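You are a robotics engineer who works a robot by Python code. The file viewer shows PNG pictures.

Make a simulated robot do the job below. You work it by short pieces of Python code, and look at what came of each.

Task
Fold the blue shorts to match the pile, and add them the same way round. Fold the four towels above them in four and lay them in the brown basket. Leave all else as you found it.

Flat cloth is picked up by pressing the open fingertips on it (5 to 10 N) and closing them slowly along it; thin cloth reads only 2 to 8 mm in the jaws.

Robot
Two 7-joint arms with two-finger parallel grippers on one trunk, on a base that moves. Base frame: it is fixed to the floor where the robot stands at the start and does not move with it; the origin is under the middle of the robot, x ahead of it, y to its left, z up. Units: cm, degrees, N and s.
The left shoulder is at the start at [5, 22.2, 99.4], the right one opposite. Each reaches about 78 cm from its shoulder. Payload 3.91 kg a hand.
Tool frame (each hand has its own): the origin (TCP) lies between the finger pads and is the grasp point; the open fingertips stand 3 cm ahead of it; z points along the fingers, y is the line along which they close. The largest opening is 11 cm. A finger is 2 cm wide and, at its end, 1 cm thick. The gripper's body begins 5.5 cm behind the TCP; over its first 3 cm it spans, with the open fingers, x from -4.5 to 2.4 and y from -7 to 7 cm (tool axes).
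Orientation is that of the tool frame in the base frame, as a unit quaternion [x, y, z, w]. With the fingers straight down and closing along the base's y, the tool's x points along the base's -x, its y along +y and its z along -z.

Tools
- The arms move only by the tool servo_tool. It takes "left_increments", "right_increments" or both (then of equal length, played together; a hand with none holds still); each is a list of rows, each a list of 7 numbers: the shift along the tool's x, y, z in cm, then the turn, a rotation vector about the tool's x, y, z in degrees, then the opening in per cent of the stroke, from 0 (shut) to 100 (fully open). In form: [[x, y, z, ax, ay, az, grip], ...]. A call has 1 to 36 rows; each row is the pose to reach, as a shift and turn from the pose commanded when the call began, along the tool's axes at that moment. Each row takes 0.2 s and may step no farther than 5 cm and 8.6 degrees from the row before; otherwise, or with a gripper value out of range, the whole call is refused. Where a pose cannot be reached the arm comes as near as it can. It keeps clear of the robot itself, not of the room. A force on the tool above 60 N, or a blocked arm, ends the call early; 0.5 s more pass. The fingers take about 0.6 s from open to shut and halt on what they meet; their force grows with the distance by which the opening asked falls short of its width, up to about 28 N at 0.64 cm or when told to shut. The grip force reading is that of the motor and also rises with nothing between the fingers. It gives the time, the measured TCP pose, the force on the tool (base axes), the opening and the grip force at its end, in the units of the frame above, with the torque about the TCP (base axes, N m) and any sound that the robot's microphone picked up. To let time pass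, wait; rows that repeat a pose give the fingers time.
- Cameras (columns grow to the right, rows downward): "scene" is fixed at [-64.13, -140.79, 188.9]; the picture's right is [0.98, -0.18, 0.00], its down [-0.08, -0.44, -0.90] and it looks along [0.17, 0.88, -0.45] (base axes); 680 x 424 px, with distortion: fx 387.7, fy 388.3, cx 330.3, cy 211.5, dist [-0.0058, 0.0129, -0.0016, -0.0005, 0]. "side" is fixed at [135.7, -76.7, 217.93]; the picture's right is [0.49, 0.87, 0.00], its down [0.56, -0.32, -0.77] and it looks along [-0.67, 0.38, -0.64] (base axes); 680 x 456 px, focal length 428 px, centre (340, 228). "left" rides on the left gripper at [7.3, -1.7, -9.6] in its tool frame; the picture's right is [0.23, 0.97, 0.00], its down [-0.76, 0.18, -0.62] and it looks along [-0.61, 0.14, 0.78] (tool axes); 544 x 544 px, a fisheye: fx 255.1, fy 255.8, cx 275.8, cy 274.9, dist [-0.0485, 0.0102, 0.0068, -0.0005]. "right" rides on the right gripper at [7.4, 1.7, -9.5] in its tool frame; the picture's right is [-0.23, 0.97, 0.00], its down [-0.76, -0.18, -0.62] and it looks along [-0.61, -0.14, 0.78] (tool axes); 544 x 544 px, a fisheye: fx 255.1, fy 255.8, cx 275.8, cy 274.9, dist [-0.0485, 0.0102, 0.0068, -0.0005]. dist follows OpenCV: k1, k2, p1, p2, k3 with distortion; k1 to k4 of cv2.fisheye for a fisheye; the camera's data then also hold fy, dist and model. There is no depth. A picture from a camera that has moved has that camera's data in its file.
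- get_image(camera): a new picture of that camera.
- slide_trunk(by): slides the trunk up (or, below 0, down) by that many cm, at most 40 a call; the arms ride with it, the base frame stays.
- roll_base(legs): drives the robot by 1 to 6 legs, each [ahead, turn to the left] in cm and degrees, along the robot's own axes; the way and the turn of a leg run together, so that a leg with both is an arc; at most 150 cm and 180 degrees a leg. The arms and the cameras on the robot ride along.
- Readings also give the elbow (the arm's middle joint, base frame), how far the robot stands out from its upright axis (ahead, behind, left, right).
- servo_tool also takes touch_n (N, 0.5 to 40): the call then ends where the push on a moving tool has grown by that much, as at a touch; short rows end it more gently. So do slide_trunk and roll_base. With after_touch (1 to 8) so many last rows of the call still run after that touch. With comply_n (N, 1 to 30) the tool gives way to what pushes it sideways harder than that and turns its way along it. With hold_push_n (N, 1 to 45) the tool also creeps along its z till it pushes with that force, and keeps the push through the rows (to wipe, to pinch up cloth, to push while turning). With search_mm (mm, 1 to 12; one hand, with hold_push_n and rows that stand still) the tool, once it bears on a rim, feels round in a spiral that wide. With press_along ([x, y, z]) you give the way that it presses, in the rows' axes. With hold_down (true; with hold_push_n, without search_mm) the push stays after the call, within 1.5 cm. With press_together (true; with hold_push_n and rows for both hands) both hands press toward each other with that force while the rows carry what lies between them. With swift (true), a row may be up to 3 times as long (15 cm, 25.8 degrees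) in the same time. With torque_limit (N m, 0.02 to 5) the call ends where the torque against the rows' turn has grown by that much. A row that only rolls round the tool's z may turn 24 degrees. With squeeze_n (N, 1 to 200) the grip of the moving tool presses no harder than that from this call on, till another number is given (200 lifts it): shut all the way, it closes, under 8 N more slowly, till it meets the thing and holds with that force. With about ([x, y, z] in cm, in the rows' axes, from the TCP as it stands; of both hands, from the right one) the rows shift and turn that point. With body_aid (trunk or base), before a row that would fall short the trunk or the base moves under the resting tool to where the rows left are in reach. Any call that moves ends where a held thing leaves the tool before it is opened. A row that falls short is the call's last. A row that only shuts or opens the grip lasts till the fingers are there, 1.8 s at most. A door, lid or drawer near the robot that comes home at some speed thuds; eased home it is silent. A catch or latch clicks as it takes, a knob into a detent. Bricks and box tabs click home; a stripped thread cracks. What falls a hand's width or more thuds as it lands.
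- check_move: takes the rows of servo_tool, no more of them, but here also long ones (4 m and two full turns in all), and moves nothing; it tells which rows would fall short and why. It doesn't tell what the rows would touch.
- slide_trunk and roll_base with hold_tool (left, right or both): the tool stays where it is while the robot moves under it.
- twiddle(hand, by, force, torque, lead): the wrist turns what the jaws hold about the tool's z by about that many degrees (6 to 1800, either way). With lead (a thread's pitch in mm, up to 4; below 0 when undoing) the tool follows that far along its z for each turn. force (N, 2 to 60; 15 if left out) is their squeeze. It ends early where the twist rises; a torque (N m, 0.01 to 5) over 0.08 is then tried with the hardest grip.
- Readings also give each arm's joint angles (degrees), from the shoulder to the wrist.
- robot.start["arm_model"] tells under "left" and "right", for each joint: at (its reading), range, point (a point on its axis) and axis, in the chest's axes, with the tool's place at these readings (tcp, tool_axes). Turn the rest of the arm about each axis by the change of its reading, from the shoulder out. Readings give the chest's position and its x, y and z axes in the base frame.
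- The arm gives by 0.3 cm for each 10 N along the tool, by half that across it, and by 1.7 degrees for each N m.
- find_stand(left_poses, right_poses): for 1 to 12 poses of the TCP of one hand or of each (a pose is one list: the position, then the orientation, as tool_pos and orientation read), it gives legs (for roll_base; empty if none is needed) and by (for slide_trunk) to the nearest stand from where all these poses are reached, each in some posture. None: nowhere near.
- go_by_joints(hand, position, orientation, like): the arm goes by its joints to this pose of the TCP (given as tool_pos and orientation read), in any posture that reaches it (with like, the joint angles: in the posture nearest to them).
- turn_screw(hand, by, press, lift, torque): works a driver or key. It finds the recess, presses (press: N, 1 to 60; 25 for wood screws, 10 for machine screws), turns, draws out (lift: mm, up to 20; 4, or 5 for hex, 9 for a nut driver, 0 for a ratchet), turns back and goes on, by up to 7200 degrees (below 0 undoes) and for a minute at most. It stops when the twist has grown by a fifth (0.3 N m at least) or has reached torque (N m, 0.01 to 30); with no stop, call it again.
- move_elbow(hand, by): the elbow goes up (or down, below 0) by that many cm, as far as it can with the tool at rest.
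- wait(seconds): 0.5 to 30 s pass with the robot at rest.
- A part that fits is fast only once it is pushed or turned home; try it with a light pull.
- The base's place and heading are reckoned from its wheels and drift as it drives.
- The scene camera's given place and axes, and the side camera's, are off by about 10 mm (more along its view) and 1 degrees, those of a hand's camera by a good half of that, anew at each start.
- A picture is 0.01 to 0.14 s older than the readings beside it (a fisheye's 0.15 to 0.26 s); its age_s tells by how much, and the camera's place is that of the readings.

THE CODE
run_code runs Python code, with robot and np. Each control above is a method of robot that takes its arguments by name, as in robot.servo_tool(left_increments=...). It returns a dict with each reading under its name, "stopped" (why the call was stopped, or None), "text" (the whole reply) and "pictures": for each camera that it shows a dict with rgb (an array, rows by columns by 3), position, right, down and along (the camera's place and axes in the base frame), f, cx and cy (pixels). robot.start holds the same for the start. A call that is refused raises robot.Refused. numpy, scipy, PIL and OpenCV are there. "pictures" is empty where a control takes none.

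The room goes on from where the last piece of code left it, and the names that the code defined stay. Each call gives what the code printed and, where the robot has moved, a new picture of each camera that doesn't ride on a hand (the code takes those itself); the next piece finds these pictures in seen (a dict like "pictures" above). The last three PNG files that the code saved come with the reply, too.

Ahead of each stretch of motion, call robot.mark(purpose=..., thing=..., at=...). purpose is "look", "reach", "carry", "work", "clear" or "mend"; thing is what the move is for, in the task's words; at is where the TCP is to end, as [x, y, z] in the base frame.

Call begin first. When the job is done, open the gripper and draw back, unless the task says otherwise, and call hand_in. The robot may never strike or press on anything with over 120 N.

Request:
begin()

```text
The code runs in /workdir/runs/start0.
time: 0.0
left_tool_pos: [39.85, 18.73, 90.83]
left_orientation: [-0.002, 1.0, -0.002, -0.001]
left_wrist_force: [0.0, 0.0, 0.0]
left_wrist_torque: [0.0, 0.0, 0.0]
left_opening: 11.0
left_grasp_force: 0.1
left_joint angles: [107.9, 48.7, -91.6, 110.8, 105.5, -96.8, 63.0]
left_elbow: [25.1, 43.3, 105.9]
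right_tool_pos: [36.39, -17.41, 90.48]
right_orientation: [0.0, 1.0, 0.0, 0.0]
right_wrist_force: [0.0, 0.0, 0.0]
right_wrist_torque: [0.0, 0.0, 0.0]
right_opening: 11.0
right_grasp_force: 0.1
right_joint angles: [104.5, 49.6, -86.2, 118.7, -74.5, 98.4, -109.4]
right_elbow: [25.1, -43.6, 104.8]
trunk travel left (down, up): [-23.6, 24.6]
robot x, y, heading: [0.02, -0.16, 0.2]
stands out: [44.0, 29.0, 49.0, 50.0]
chest position: [0.0, -0.0, 99.42]
chest axes: [[1.0, 0.0, 0.0], [0.0, 1.0, 0.0], [0.0, 0.0, 1.0]]
at 0 s; pictures: scene, side
```

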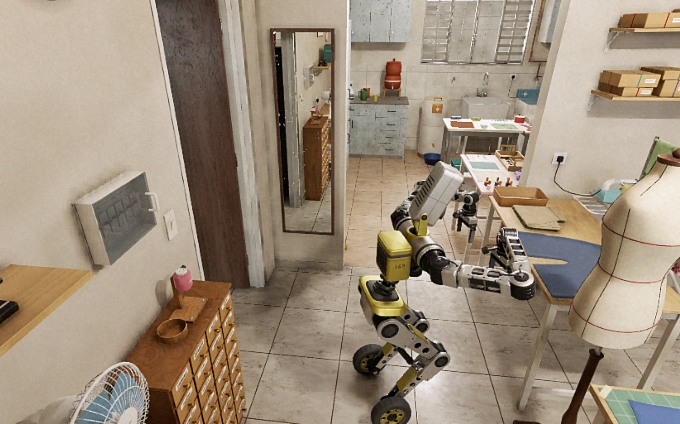

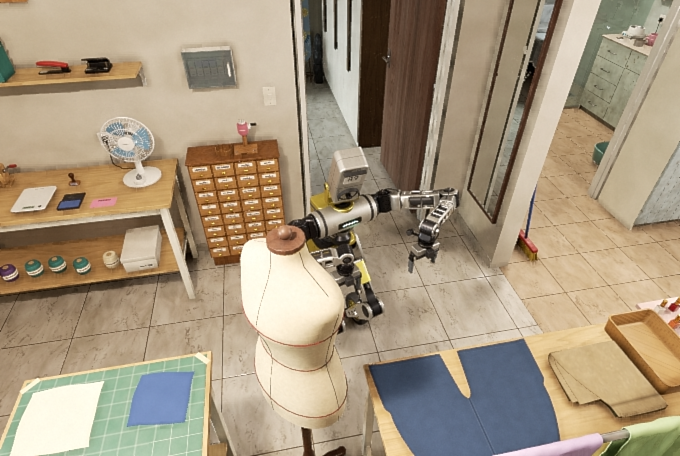

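```python
from PIL import Image
import cv2, json
print(robot.start.keys())
print(robot.start['text'] if 'text' in robot.start else '')
def save(p,name,scale=1,crop=None):
    a=p['rgb'] if isinstance(p,dict) else p
    im=Image.fromarray(np.asarray(a).astype(np.uint8))
    if crop: im=im.crop(crop)
    if scale!=1: im=im.resize((int(im.width*scale),int(im.height*scale)),Image.LANCZOS)
    im.save(name)
P0=robot.start['pictures']
for k,v in P0.items(): print(k,{a:b for a,b in v.items() if a!='rgb'})
L=robot.get_image(camera='left'); R=robot.get_image(camera='right')
print(L.keys()); print(L['text'])
l=L['pictures']['left']; r=R['pictures']['right']
print({a:b for a,b in l.items() if a!='rgb'})
save(np.hstack([l['rgb'],r['rgb']]),'a.png',1.5)
save(P0['scene'],'b.png',4,(440,110,680,330))
save(P0['side'],'c.png',4,(340,280,680,456))
print(robot.start['arm_model'])
```

```text
dict_keys(['stopped', 'text', 'time', 'left_tool_pos', 'left_orientation', 'left_wrist_force', 'left_wrist_torque', 'left_opening', 'left_grasp_force', 'left_joint angles', 'left_elbow', 'right_tool_pos', 'right_orientation', 'right_wrist_force', 'right_wrist_torque', 'right_opening', 'right_grasp_force', 'right_joint angles', 'right_elbow', 'trunk travel left (down, up)', 'robot x, y, heading', 'stands out', 'chest position', 'chest axes', 'pictures', 'arm_model'])
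time: 0.0
left_tool_pos: [39.85, 18.73, 90.83]
left_orientation: [-0.002, 1.0, -0.002, -0.001]
left_wrist_force: [0.0, 0.0, 0.0]
left_wrist_torque: [0.0, 0.0, 0.0]
left_opening: 11.0
left_grasp_force: 0.1
left_joint angles: [107.9, 48.7, -91.6, 110.8, 105.5, -96.8, 63.0]
left_elbow: [25.1, 43.3, 105.9]
right_tool_pos: [36.39, -17.41, 90.48]
right_orientation: [0.0, 1.0, 0.0, 0.0]
right_wrist_force: [0.0, 0.0, 0.0]
right_wrist_torque: [0.0, 0.0, 0.0]
right_opening: 11.0
right_grasp_force: 0.1
right_joint angles: [104.5, 49.6, -86.2, 118.7, -74.5, 98.4, -109.4]
right_elbow: [25.1, -43.6, 104.8]
trunk travel left (down, up): [-23.6, 24.6]
robot x, y, heading: [0.02, -0.16, 0.2]
stands out: [44.0, 29.0, 49.0, 50.0]
chest position: [0.0, -0.0, 99.42]
chest axes: [[1.0, 0.0, 0.0], [0.0, 1.0, 0.0], [0.0, 0.0, 1.0]]
scene {'position': array([ -64.13, -140.79,  188.9 ]), 'right': array([ 0.9829, -0.1844,  0.    ]), 'down': array([-0.0823, -0.4385, -0.895 ]), 'along': array([ 0.165 ,  0.8796, -0.4461]), 'f': 387.7, 'cx': 330.3, 'cy': 211.5, 'fy': 388.3, 'dist': array([-0.0058,  0.0129, -0.0016, -0.0005,  0.    ]), 'model': 'radial', 'age_s': 0.108}
right {'position': array([ 29.03, -15.72,  99.97]), 'right': array([ 2.282e-01,  9.737e-01, -3.000e-04]), 'down': array([ 0.7622, -0.1784,  0.6222]), 'along': array([ 0.6058, -0.1422, -0.7828]), 'f': 255.1, 'cx': 275.8, 'cy': 274.9, 'fy': 255.8, 'dist': array([-0.0485,  0.0102,  0.0068, -0.0005]), 'model': 'fisheye', 'age_s': 0.196}
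left {'position': array([ 32.68,  17.08, 100.39]), 'right': array([-0.2293,  0.9733, -0.0026]), 'down': array([0.763 , 0.1813, 0.6205]), 'along': array([ 0.6044,  0.1403, -0.7841]), 'f': 255.1, 'cx': 275.8, 'cy': 274.9, 'fy': 255.8, 'dist': array([-0.0485,  0.0102,  0.0068, -0.0005]), 'model': 'fisheye', 'age_s': 0.195}
side {'position': array([135.7 , -76.7 , 217.93]), 'right': array([0.492 , 0.8706, 0.    ]), 'down': array([ 0.56  , -0.3165, -0.7656]), 'along': array([-0.6666,  0.3767, -0.6433]), 'f': 427.7, 'cx': 340.0, 'cy': 228.0, 'age_s': 0.092}
dict_keys(['stopped', 'text', 'taken', 'pictures'])
taken
{'position': array([ 32.68,  17.08, 100.39]), 'right': array([-0.2293,  0.9733, -0.0026]), 'down': array([0.763 , 0.1813, 0.6205]), 'along': array([ 0.6044,  0.1403, -0.7841]), 'f': 255.1, 'cx': 275.8, 'cy': 274.9, 'fy': 255.8, 'dist': array([-0.0485,  0.0102,  0.0068, -0.0005]), 'model': 'fisheye', 'age_s': 0.195}
{'left': {'at': [107.89, 48.73, -91.55, 110.77, 105.47, -96.79, 63.01], 'range': [[-66.0, 170.0], [-23.0, 147.0], [-147.0, 147.0], [2.0, 144.0], [-164.0, 164.0], [-115.0, 115.0], [-172.0, 172.0]], 'point': [[5.0, 15.78, 0.0], [5.0, 22.22, 0.0], [10.6, 28.93, 1.81], [25.13, 43.27, 6.44], [31.0, 36.07, 8.07], [39.88, 18.78, 10.41], [39.87, 18.76, 4.91]], 'axis': [[0.0, -1.0, 0.0], [-0.3071, 0.0, 0.9517], [-0.6277, -0.7516, -0.2026], [0.2876, 0.0179, -0.9576], [-0.4537, 0.883, -0.1198], [-0.8896, -0.4567, 0.0029], [0.0018, 0.0028, 1.0]], 'slides': [False, False, False, False, False, False, False], 'tcp': [39.85, 18.73, -8.59], 'tool_axes': [[-1.0, -0.0032, 0.0018], [-0.0032, 1.0, -0.0028], [-0.0018, -0.0028, -1.0]]}, 'right': {'at': [104.48, 49.55, -86.15, 118.67, -74.46, 98.37, -109.43], 'range': [[-66.0, 170.0], [-23.0, 147.0], [-147.0, 147.0], [2.0, 144.0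], [-164.0, 164.0], [-115.0, 115.0], [-172.0, 172.0]], 'point': [[5.0, -15.78, 0.0], [5.0, -22.22, 0.0], [10.61, -29.02, 1.45], [25.13, -43.58, 5.34], [29.95, -35.69, 7.21], [36.4, -17.42, 10.06], [36.4, -17.42, 4.56]], 'axis': [[0.0, -1.0, 0.0], [0.25, 0.0, -0.9682], [0.6281, -0.761, 0.1622], [-0.2989, -0.0435, 0.9533], [0.3291, 0.933, 0.1458], [-0.9431, 0.3325, 0.0005], [-0.0004, 0.0004, -1.0]], 'slides': [False, False, False, False, False, False, False], 'tcp': [36.39, -17.41, -8.94], 'tool_axes': [[-1.0, -0.0001, 0.0004], [-0.0001, 1.0, 0.0004], [-0.0004, 0.0004, -1.0]]}}
at 0 s; pictures: a.png, b.png, c.png
```

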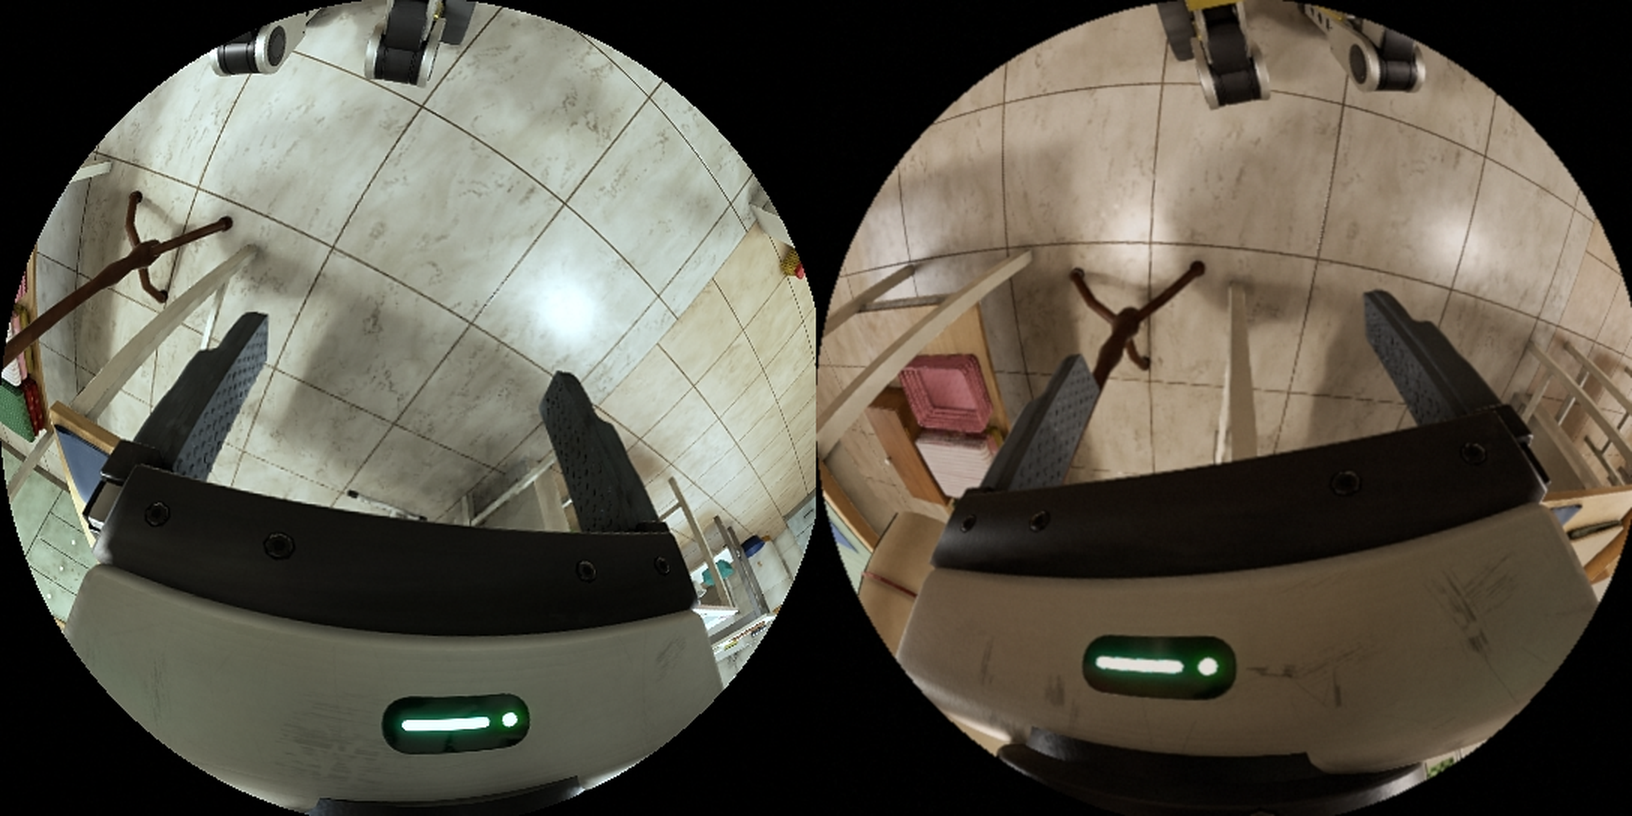

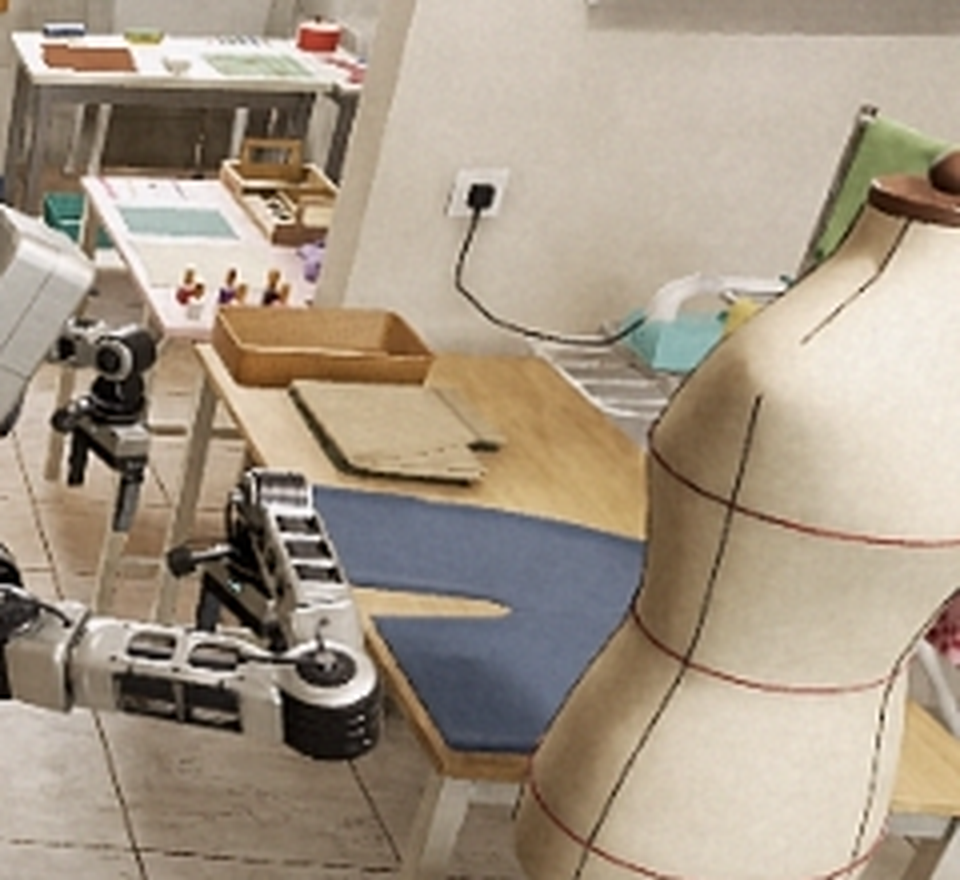

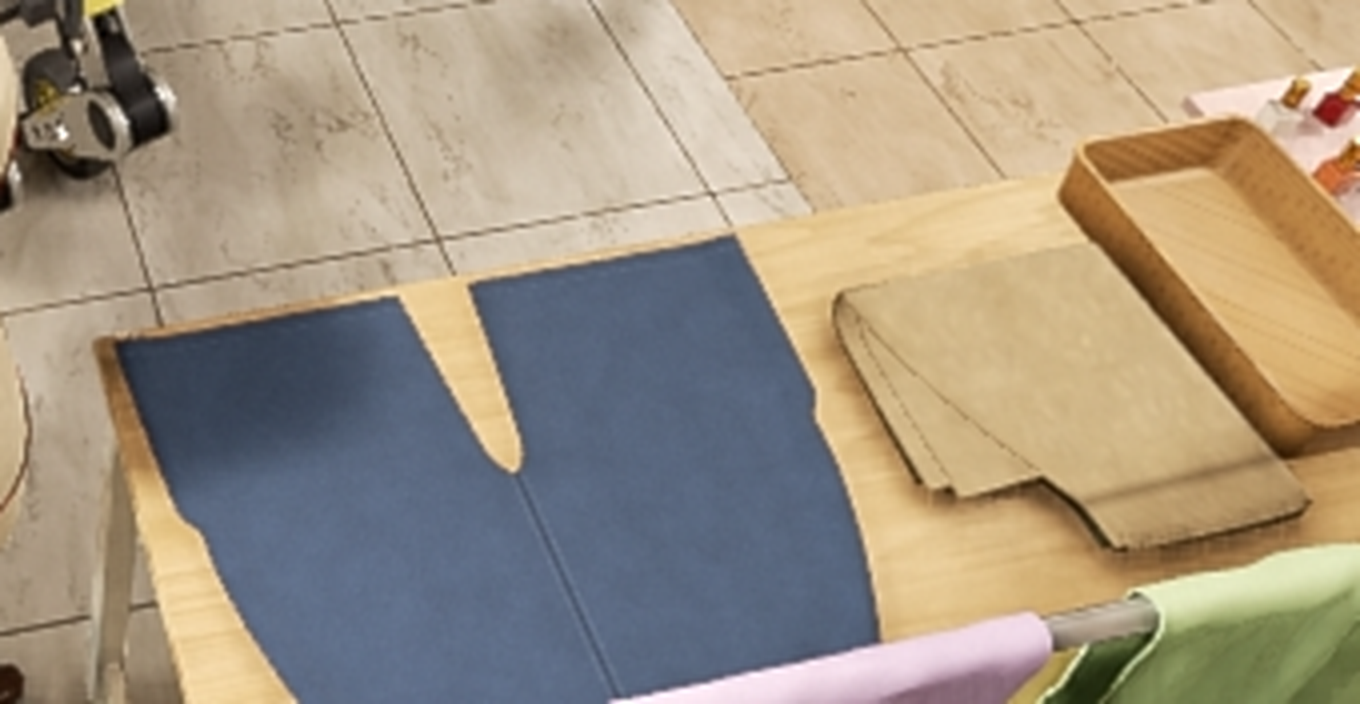

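```python
from scipy.spatial.transform import Rotation as Rot
def camR(p): return np.array([p['right'],p['down'],p['along']],float)
def Kof(p): return np.array([[p['f'],0,p['cx']],[0,p.get('fy',p['f']),p['cy']],[0,0,1.]])
def rays(p,uv):
    uv=np.asarray(uv,float).reshape(-1,2)
    m=p.get('model')
    if m=='fisheye':
        x=(uv[:,0]-p['cx'])/p['f']; y=(uv[:,1]-p['cy'])/p['fy']
        td=np.hypot(x,y); k=p['dist']; t=td.copy()
        for _ in range(20):
            f=t*(1+k[0]*t**2+k[1]*t**4+k[2]*t**6+k[3]*t**8)-td
            df=1+3*k[0]*t**2+5*k[1]*t**4+7*k[2]*t**6+9*k[3]*t**8
            t=t-f/df
        s=np.sin(t)/np.maximum(td,1e-9)
        d=np.stack([x*s,y*s,np.cos(t)],1)
    else:
        n=cv2.undistortPoints(uv.reshape(-1,1,2),Kof(p),np.asarray(p.get('dist',np.zeros(5)),float)).reshape(-1,2)
        d=np.c_[n,np.ones(len(n))]
    d=d@camR(p)
    return d/np.linalg.norm(d,axis=1,keepdims=True)
def proj(p,X):
    X=np.asarray(X,float).reshape(-1,3)
    c=(X-np.asarray(p['position']))@camR(p).T
    if p.get('model')=='fisheye':
        r=np.hypot(c[:,0],c[:,1]); t=np.arctan2(r,c[:,2]); k=p['dist']
        td=t*(1+k[0]*t**2+k[1]*t**4+k[2]*t**6+k[3]*t**8)
        s=td/np.maximum(r,1e-9)
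        return np.stack([p['cx']+p['f']*c[:,0]*s,p['cy']+p['fy']*c[:,1]*s],1)
    x=c[:,0]/c[:,2]; y=c[:,1]/c[:,2]
    if 'dist' in p:
        k1,k2,p1,p2,k3=p['dist']; r2=x*x+y*y; g=1+k1*r2+k2*r2**2+k3*r2**3
        x,y=x*g+2*p1*x*y+p2*(r2+2*x*x), y*g+p1*(r2+2*y*y)+2*p2*x*y
    return np.stack([p['cx']+p['f']*x,p['cy']+p.get('fy',p['f'])*y],1)
def onz(p,uv,z):
    d=rays(p,uv); o=np.asarray(p['position'],float)
    return o+d*((z-o[2])/d[:,2])[:,None]
def tri(*obs):
    A=np.zeros((3,3)); b=np.zeros(3)
    for p,uv in obs:
        d=rays(p,uv)[0]; M=np.eye(3)-np.outer(d,d); A+=M; b+=M@np.asarray(p['position'],float)
    X=np.linalg.solve(A,b)
    return X,[np.round(proj(p,X)[0]-uv,1) for p,uv in obs]
np.set_printoptions(precision=2,suppress=True,linewidth=150)
S=P0['scene']; D=P0['side']
sc=lambda u,v:(440+u/4-.5,110+v/4-.5); sd=lambda u,v:(340+u/4-.5,280+v/4-.5)
for n,a,b in [('table corner',(445,765),(97,340)),('crotch',(513,609),(515,472)),('R hem inner',(374,617),(398,296)),('R hem outer',(452,749),(117,341)),('pile far r',(502,444),(1115,548)),('pile near left',(292,383),(1090,243)),('basket corner',(218,310),(1245,118)),('basket near right',(240,352),(1080,145))]:
    print(n,*tri((S,sc(*a)),(D,sd(*b))))
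save(S,'a.png',2.2); save(D,'b.png',2.2)
```

```text
table corner [ 60.33 -23.14  73.69] [array([1.5, 1.7]), array([ 1.3, -2.2])]
crotch [89.98  2.35 74.08] [array([1.6, 1.8]), array([ 1.4, -2.9])]
R hem inner [70.91  4.52 74.15] [array([1. , 1.3]), array([ 0.9, -1.8])]
R hem outer [ 61.88 -21.92  74.75] [array([1.6, 1.8]), array([ 1.3, -2.2])]
pile far r [120.63  42.29  74.58] [array([1.3, 1.7]), array([ 1.4, -3.4])]
pile near left [100.37  67.5   75.45] [array([0.7, 1.2]), array([ 0.9, -2.1])]
basket corner [99.78 90.78 79.5 ] [array([0.3, 0.6]), array([ 0.5, -1.2])]
basket near right [93.44 73.35 79.29] [array([0.5, 1. ]), array([ 0.7, -1.7])]
at 0 s; pictures: a.png, b.png
```

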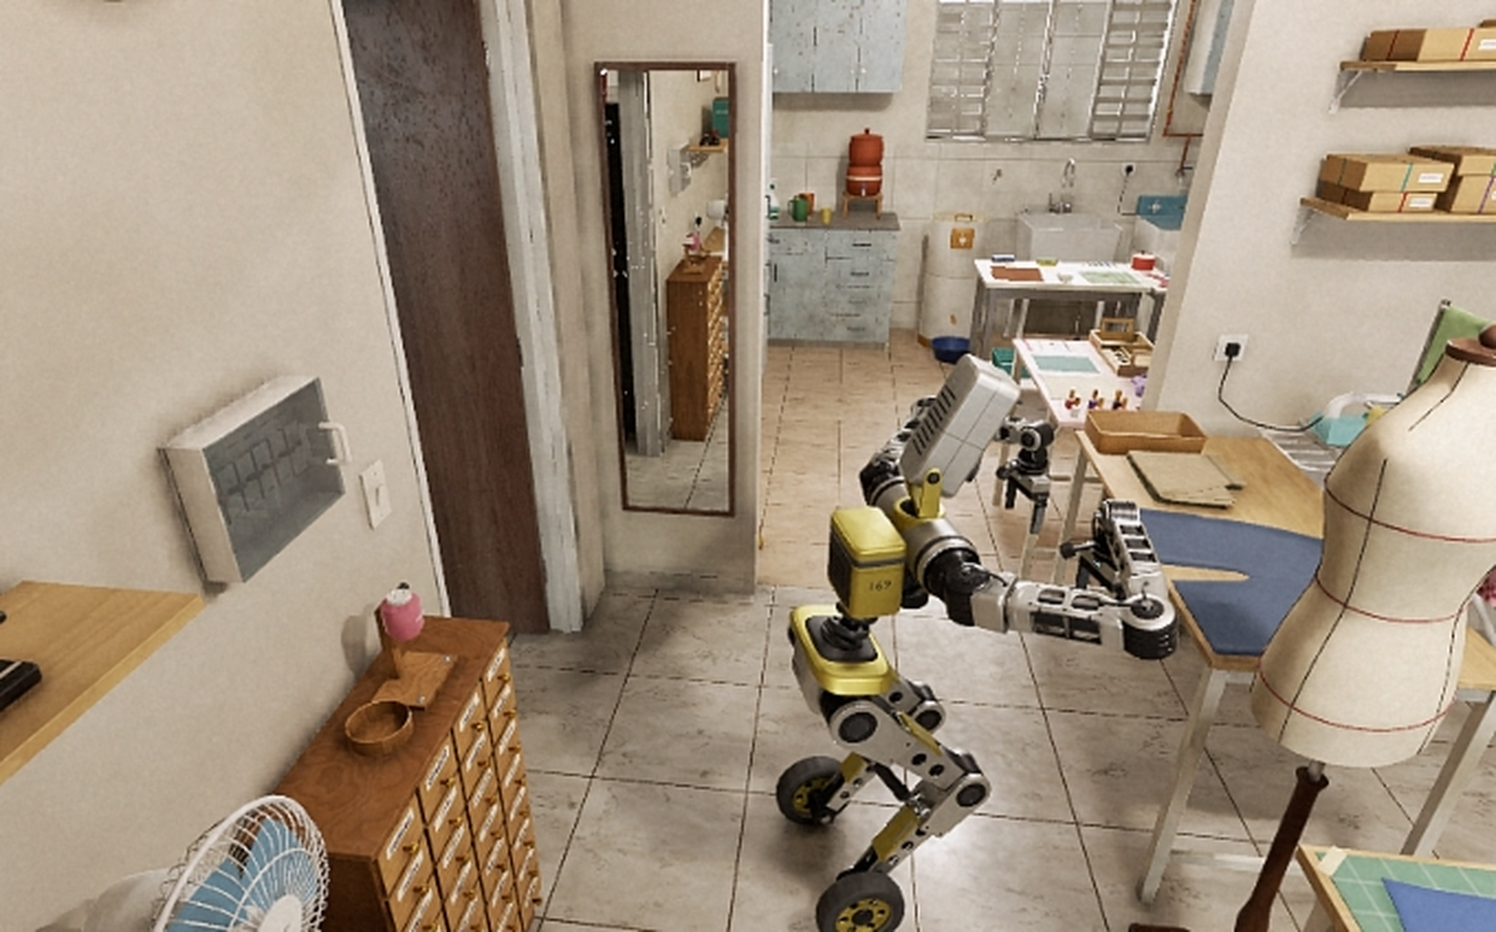

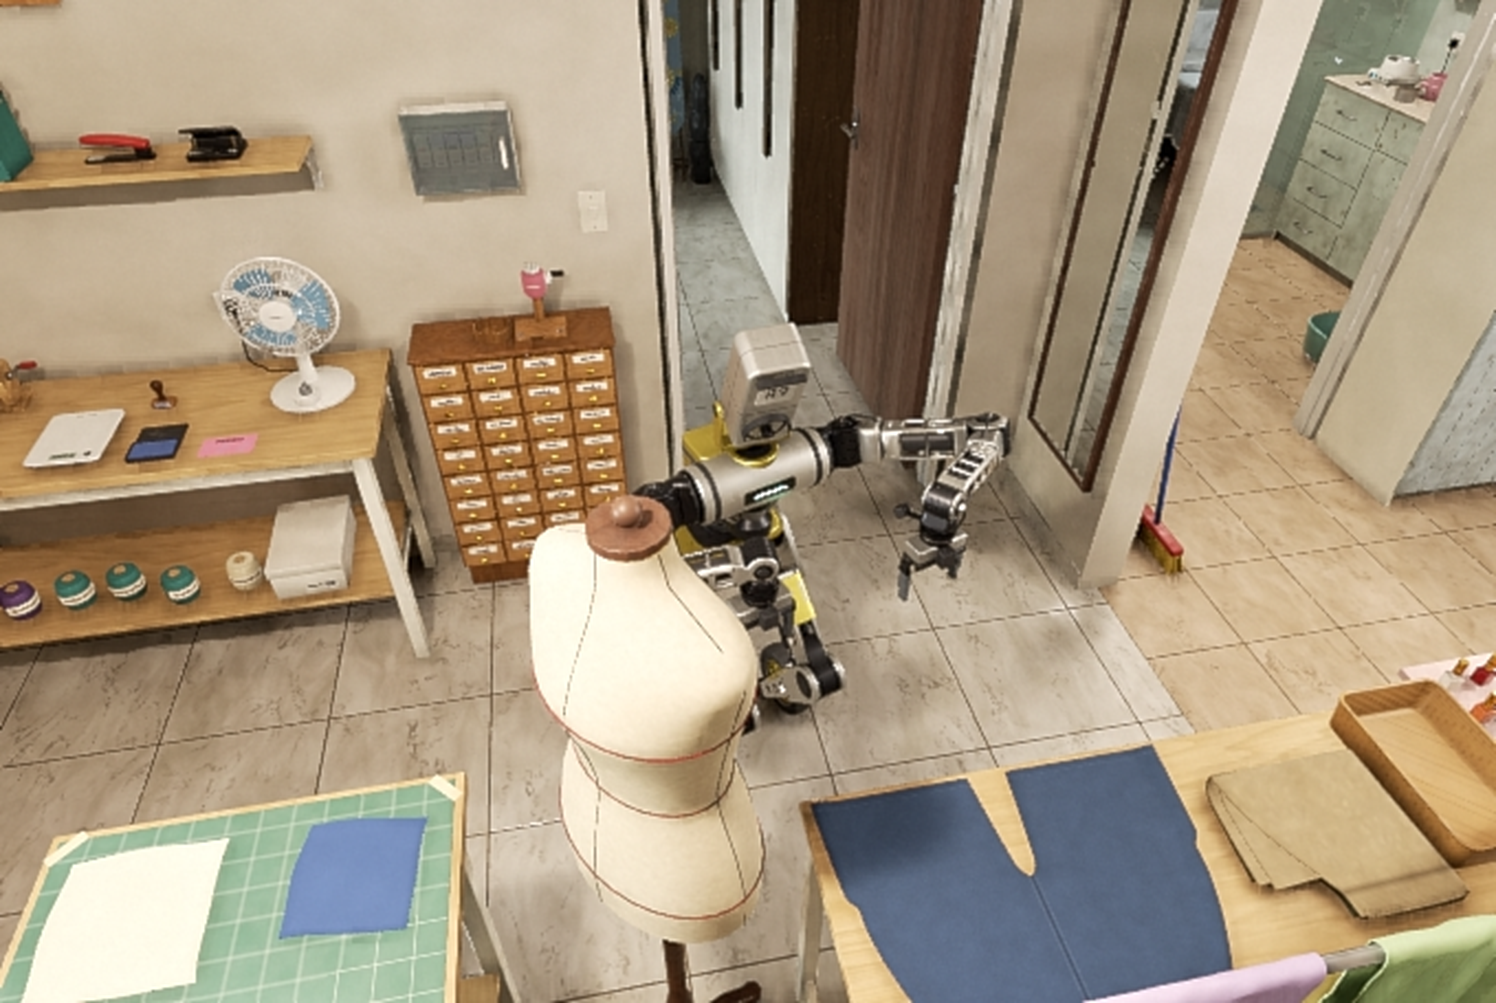

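```python
def ortho(p,z,x0,x1,y0,y1,res=6,T=None,grid=10,interp=cv2.INTER_CUBIC):
    # picture: up = +x, left = +y  (in frame T: 2D -> base)
    xs=np.arange(x1,x0,-1/res); ys=np.arange(y1,y0,-1/res)
    X,Y=np.meshgrid(xs,ys,indexing='ij')
    Pn=np.stack([X.ravel(),Y.ravel(),np.full(X.size,z,float)],1)
    if T is not None: Pn=T(Pn)
    uv=proj(p,Pn).astype(np.float32).reshape(*X.shape,2)
    im=cv2.remap(np.ascontiguousarray(p['rgb']).astype(np.uint8),uv[...,0],uv[...,1],interp)
    c=((Pn-p['position'])@camR(p).T)[:,2].reshape(X.shape)
    if p.get('model')!='fisheye': im[c<=0]=0
    if grid:
        ov=im.copy()
        for x in np.arange(np.ceil(x0/grid)*grid,x1,grid):
            r=int(round((x1-x)*res)); cv2.line(ov,(0,r),(im.shape[1],r),(255,255,255),1)
        for y in np.arange(np.ceil(y0/grid)*grid,y1,grid):
            r=int(round((y1-y)*res)); cv2.line(ov,(r,0),(r,im.shape[0]),(255,255,255),1)
        im=cv2.addWeighted(im,.72,ov,.28,0)
        for x in np.arange(np.ceil(x0/grid)*grid,x1,grid):
            cv2.putText(im,'%g'%x,(2,int(round((x1-x)*res))-2),0,.45,(255,0,0),1,cv2.LINE_AA)
        for y in np.arange(np.ceil(y0/grid)*grid,y1,grid):
            cv2.putText(im,'%g'%y,(int(round((y1-y)*res))+2,12),0,.45,(255,0,0),1,cv2.LINE_AA)
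    return im
save(ortho(D,74,20,160,-80,120),'a.png')
save(ortho(S,74,20,180,-80,120),'b.png')
save(np.vstack([ortho(D,0,-80,130,-120,130,res=3,grid=20),ortho(r,0,-80,130,-120,130,res=3,grid=20)]),'c.png')
```

```text
at 0 s; pictures: a.png, b.png, c.png
```

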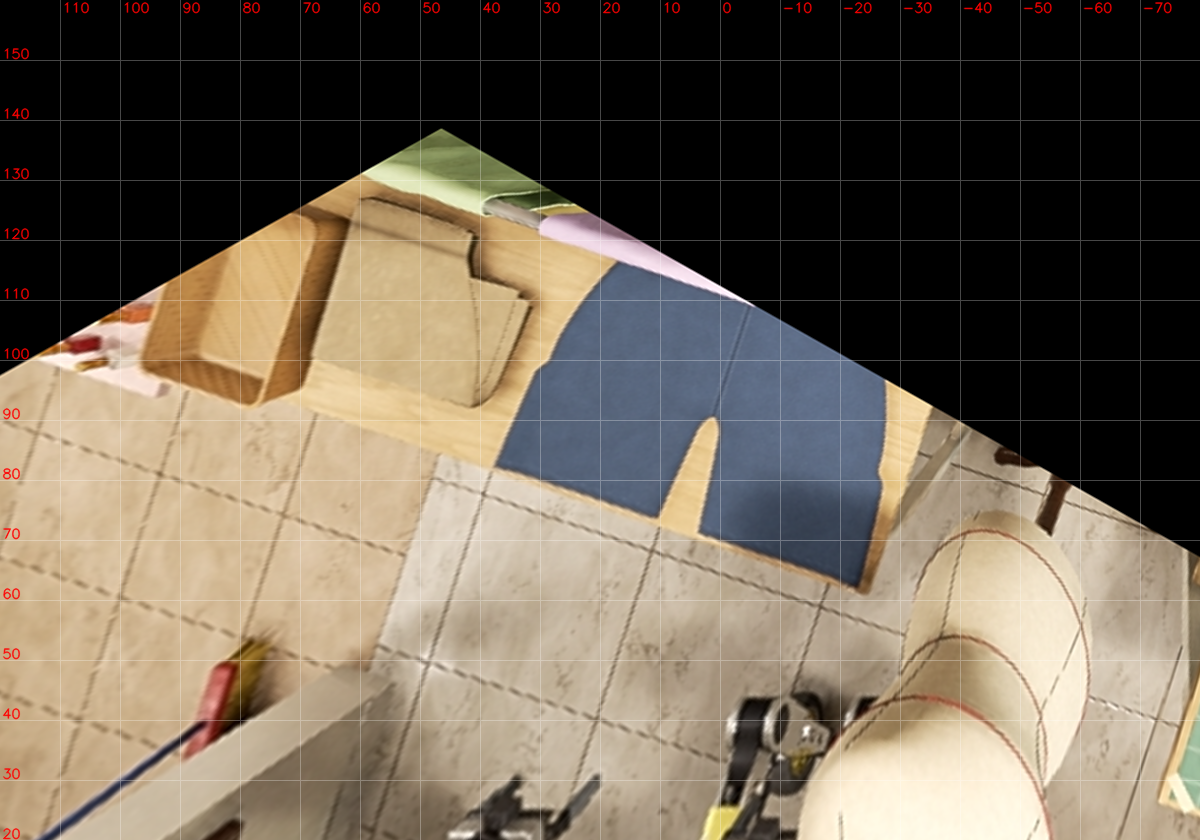

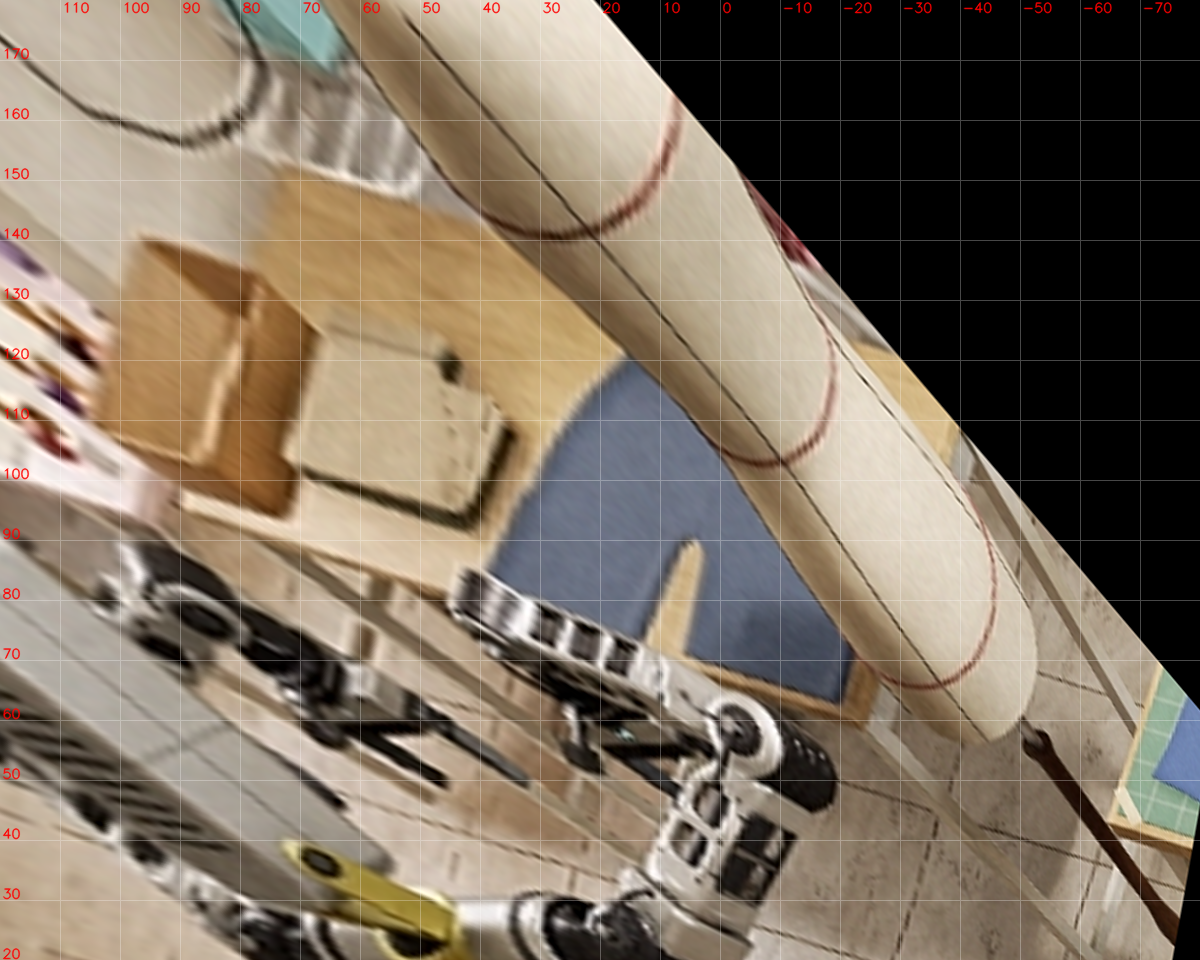

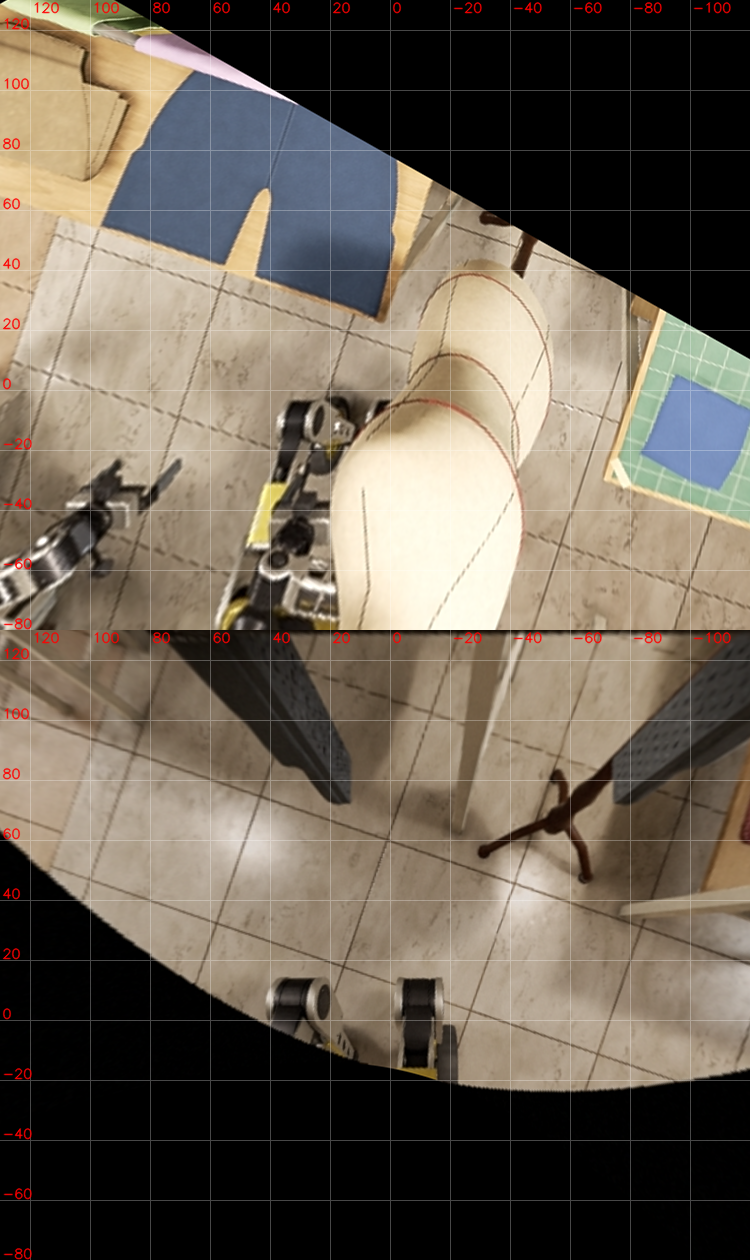

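```python
# rail: plane through side camera and rail line, intersected by scene ray to the rail end
a=rays(D,[sd(1050,632),sd(1145,612)]); 
a=rays(D,[sd(700,700),sd(1145,612)]); n=np.cross(a[0],a[1])
d=rays(S,[sc(868,112)])[0]; t=n@(D['position']-S['position'])/(n@d); print('rail end',S['position']+t*d)
E=onz(D,[sd(97,340),sd(1060,172)],74); print(E, np.degrees(np.arctan2(*(E[1]-E[0])[:2])))
print(onz(S,[sc(445,762),sc(198,346),sc(533,358)],74))
TH=np.radians(-18.5); O=np.array([60.7,-24.,0])
def mkT(O,TH):
    M=Rot.from_euler('z',TH).as_matrix()
    return (lambda P: np.asarray(P,float)@M.T+O),(lambda P:(np.asarray(P,float)-O)@M)
T2B,B2T=mkT(O,TH)
print(B2T(S['position']+t*d),B2T([0,0,0]),B2T([68,-55,0]))
save(ortho(D,74,-10,75,-15,135,res=10,T=T2B,grid=5),'a.png')
save(D,'b.png',8,(530,320,680,456))
save(S,'c.png',8,(480,120,680,260))
```

```text
rail end [141.12  24.01 132.37]
[[ 61.02 -24.16  74.  ]
 [ 93.43  73.02  74.  ]] 18.442801422121327
[[ 60.51 -21.79  74.  ]
 [ 95.67  89.08  74.  ]
 [151.18  73.16  74.  ]]
[ 61.02  71.05 132.37] [-65.18   3.5    0.  ] [ 16.76 -27.08   0.  ]
at 0 s; pictures: a.png, b.png, c.png
```

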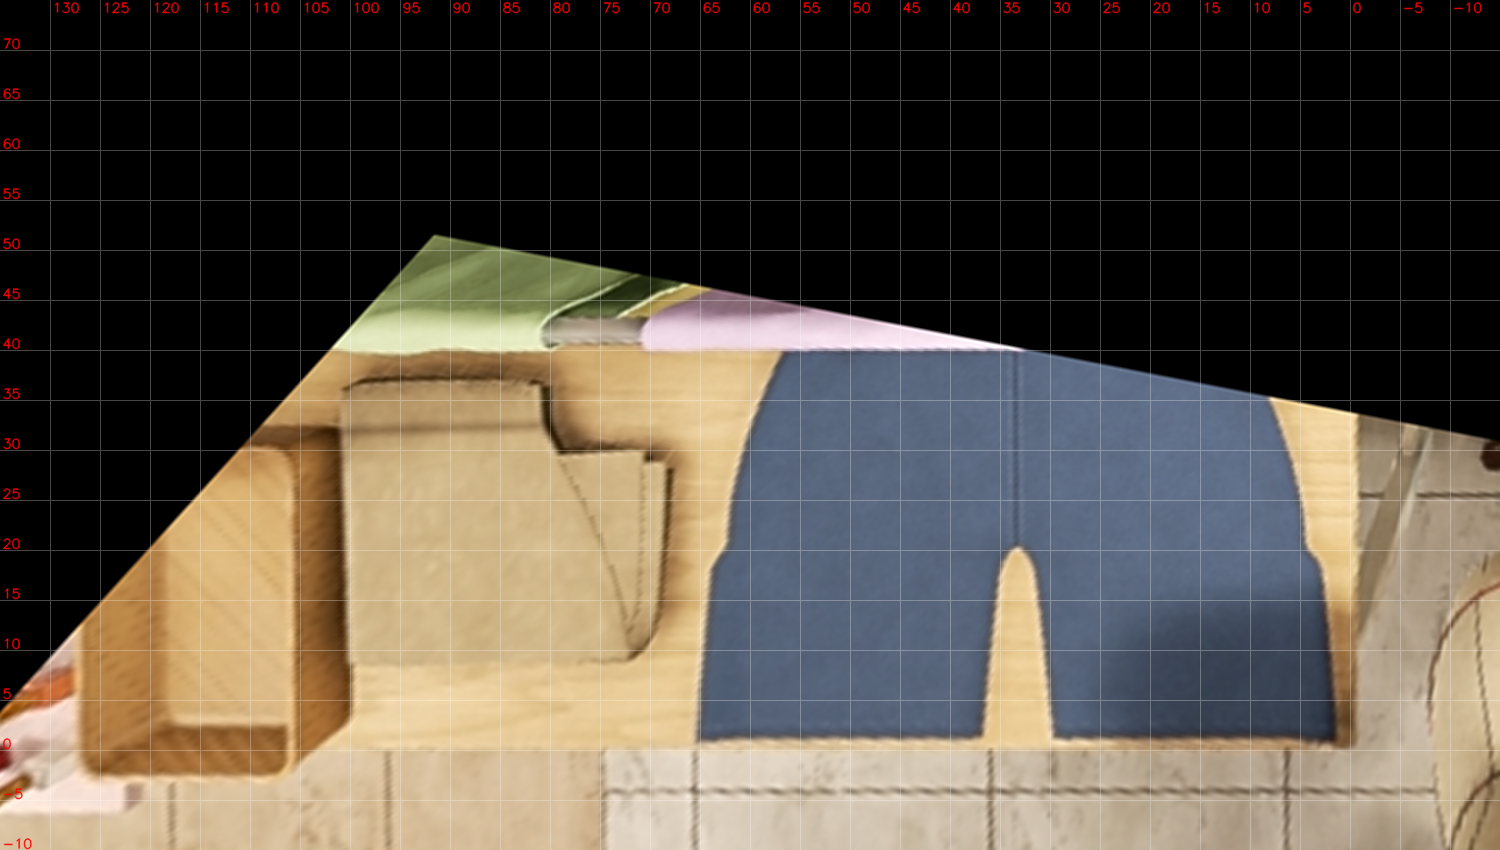

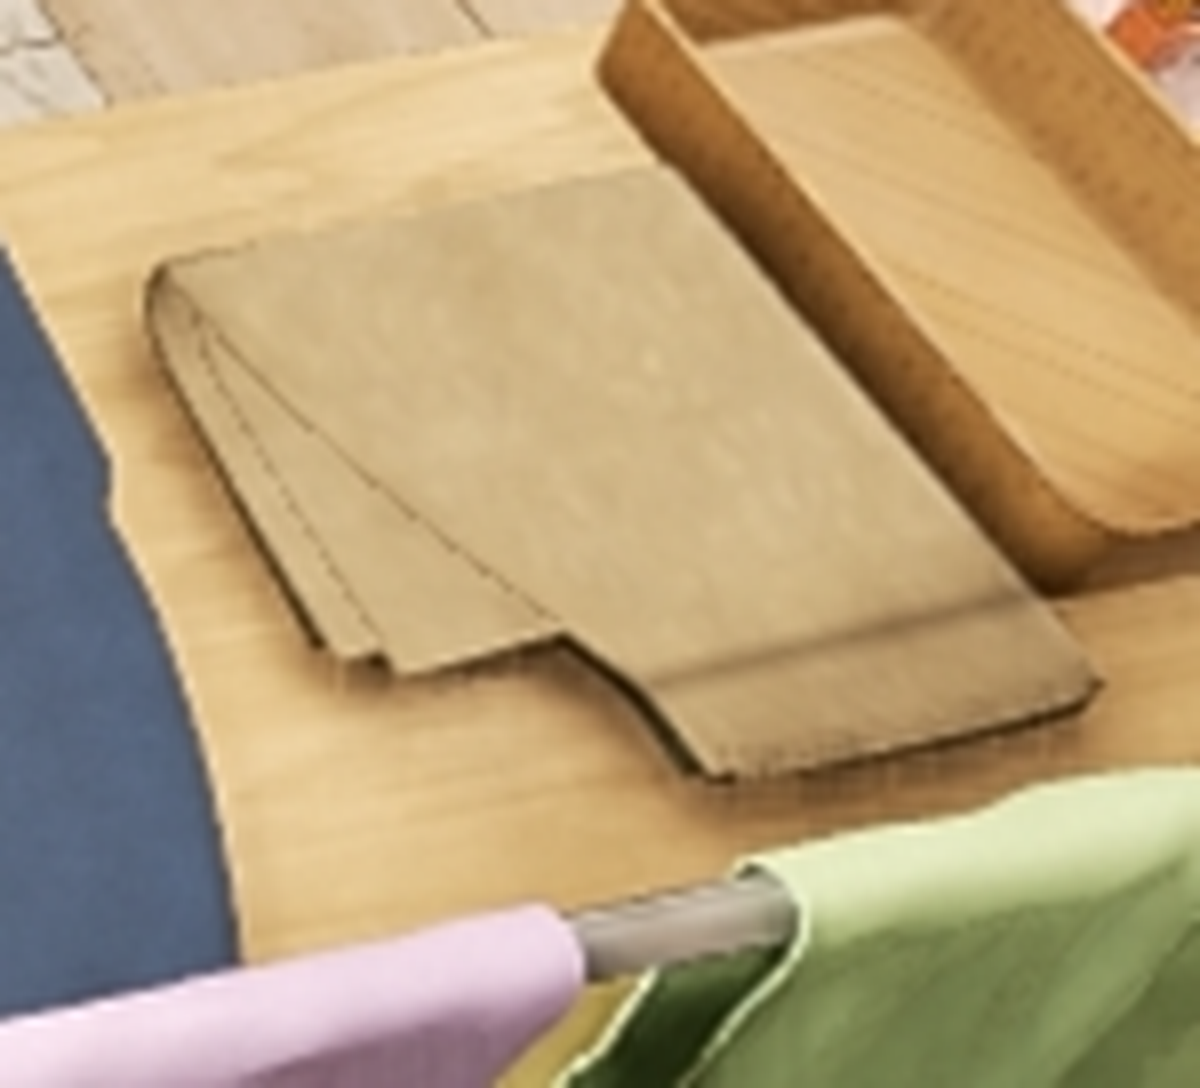

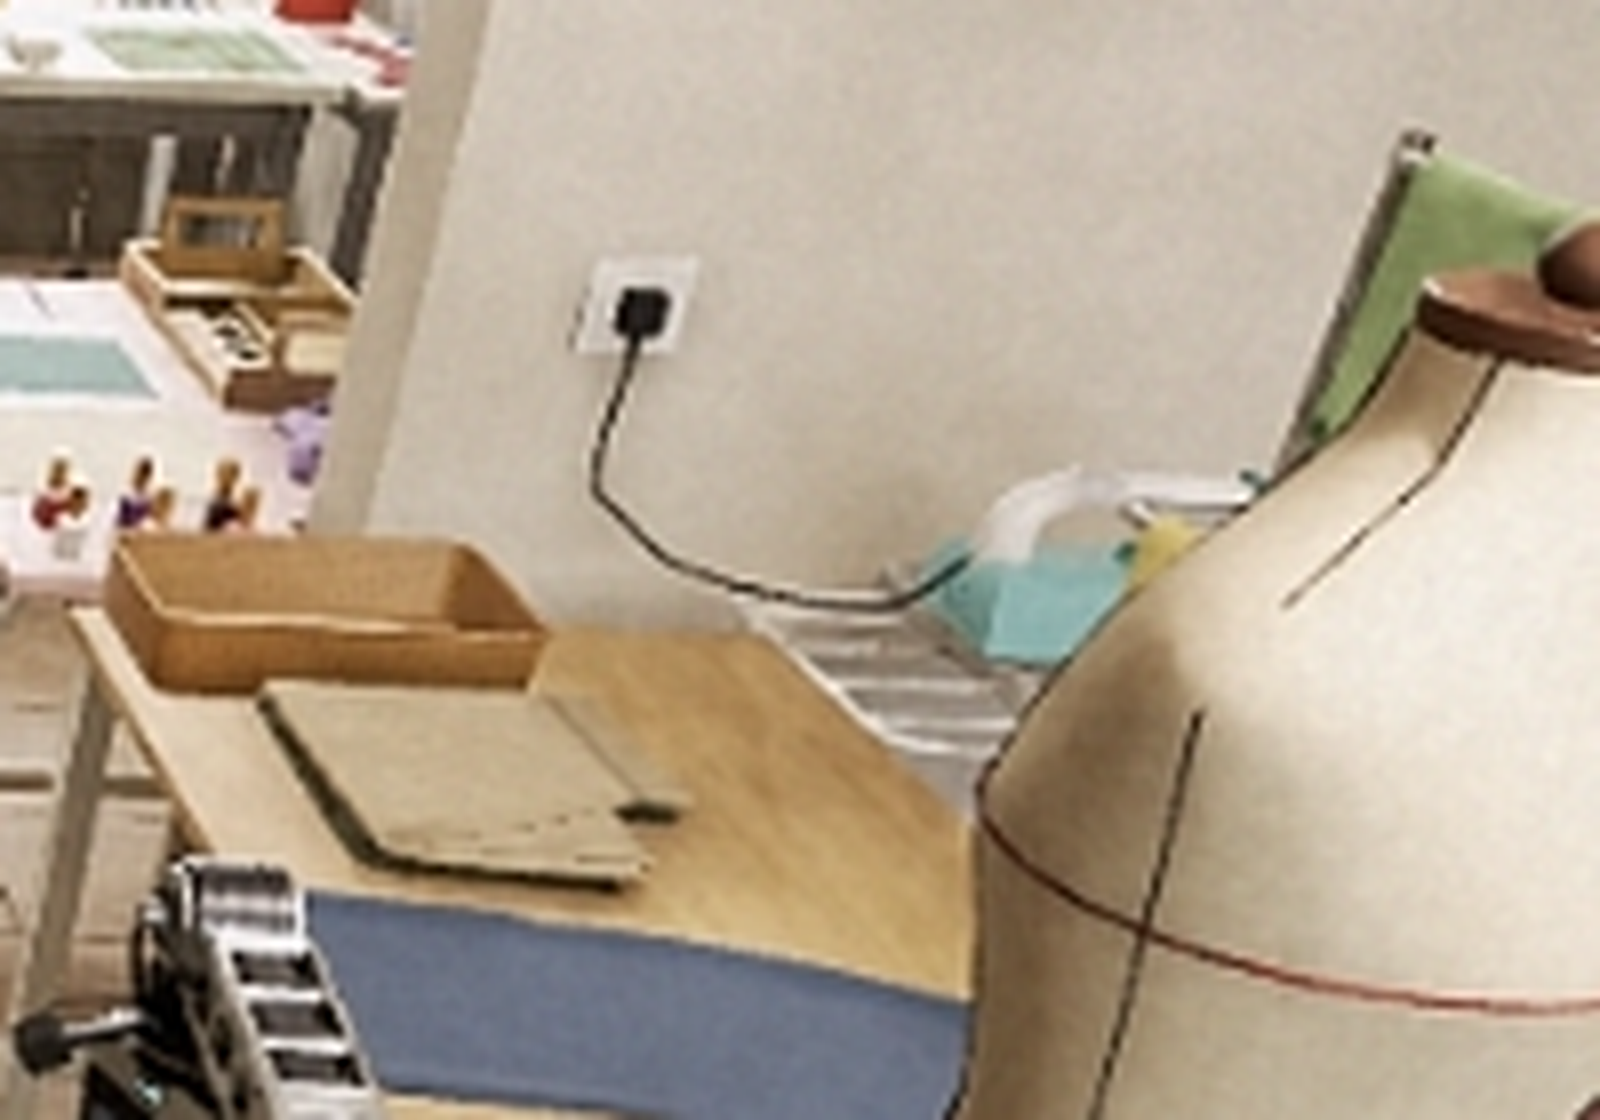

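```python
def plane_y(y):  # picture: up=z, left=+y param -> use -x
    return lambda P: np.stack([-P[:,1],np.full(len(P),y),P[:,0]],1)
save(ortho(S,0,0,145,-100,50,res=7,T=plane_y(-14),grid=10),'a.png')
X,e=tri((S,(679.5,153)),(D,(284,232.5))); print('knob',X,e,B2T(X))
X,e=tri((S,(595.5,349)),(D,(307,428))); print('pole',X,e,B2T(X))
# dress form outline in side picture at several heights
for z,uvs in [(118,[(343,305),(340,330),(320,345),(290,348),(255,328),(243,290)]),(85,[(347,390),(340,408),(310,418),(275,410),(256,370)]),(128,[(335,285),(315,260),(250,243)])]:
    print(z,B2T(onz(D,uvs,z)).tolist())
save(ortho(D,0,0,145,-70,70,res=7,T=lambda P:np.stack([np.full(len(P),10.),-P[:,1],P[:,0]],1),grid=10),'b.png')
```

```text
knob [ 60.98 -49.52 151.53] [array([1.9, 2. ]), array([ 1.5, -2.9])] [  8.36 -24.11 151.53]
pole [ 66.5  -48.63  65.66] [array([8.6, 7.8]), array([ 6.4, -9.3])] [ 13.31 -21.52  65.66]
118 [[6.398903865002064, -9.476503031951525, 118.0], [15.116886045444065, -12.080789115801963, 118.0], [18.95934200510389, -18.407731503628412, 118.0], [18.351577579094574, -26.575517934962193, 118.0], [9.844647253772319, -35.659890899036164, 118.0], [-5.330167705211814, -38.722683541777045, 117.99999999999999]]
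85 [[15.294525251659554, -9.741583460634606, 85.0], [20.945859268896932, -13.211813975518048, 85.0], [22.35481178467493, -23.14295593080202, 85.0], [17.630344706521253, -33.80383388818644, 85.0], [2.0287333690410776, -39.17542325136183, 85.0]]
128 [[7.0361417647612745, -11.950633564960595, 128.0], [-4.0064122837740355, -16.015849173143955, 128.0], [-15.42721454712942, -34.92267783134311, 128.0]]
at 0 s; pictures: a.png, b.png
```

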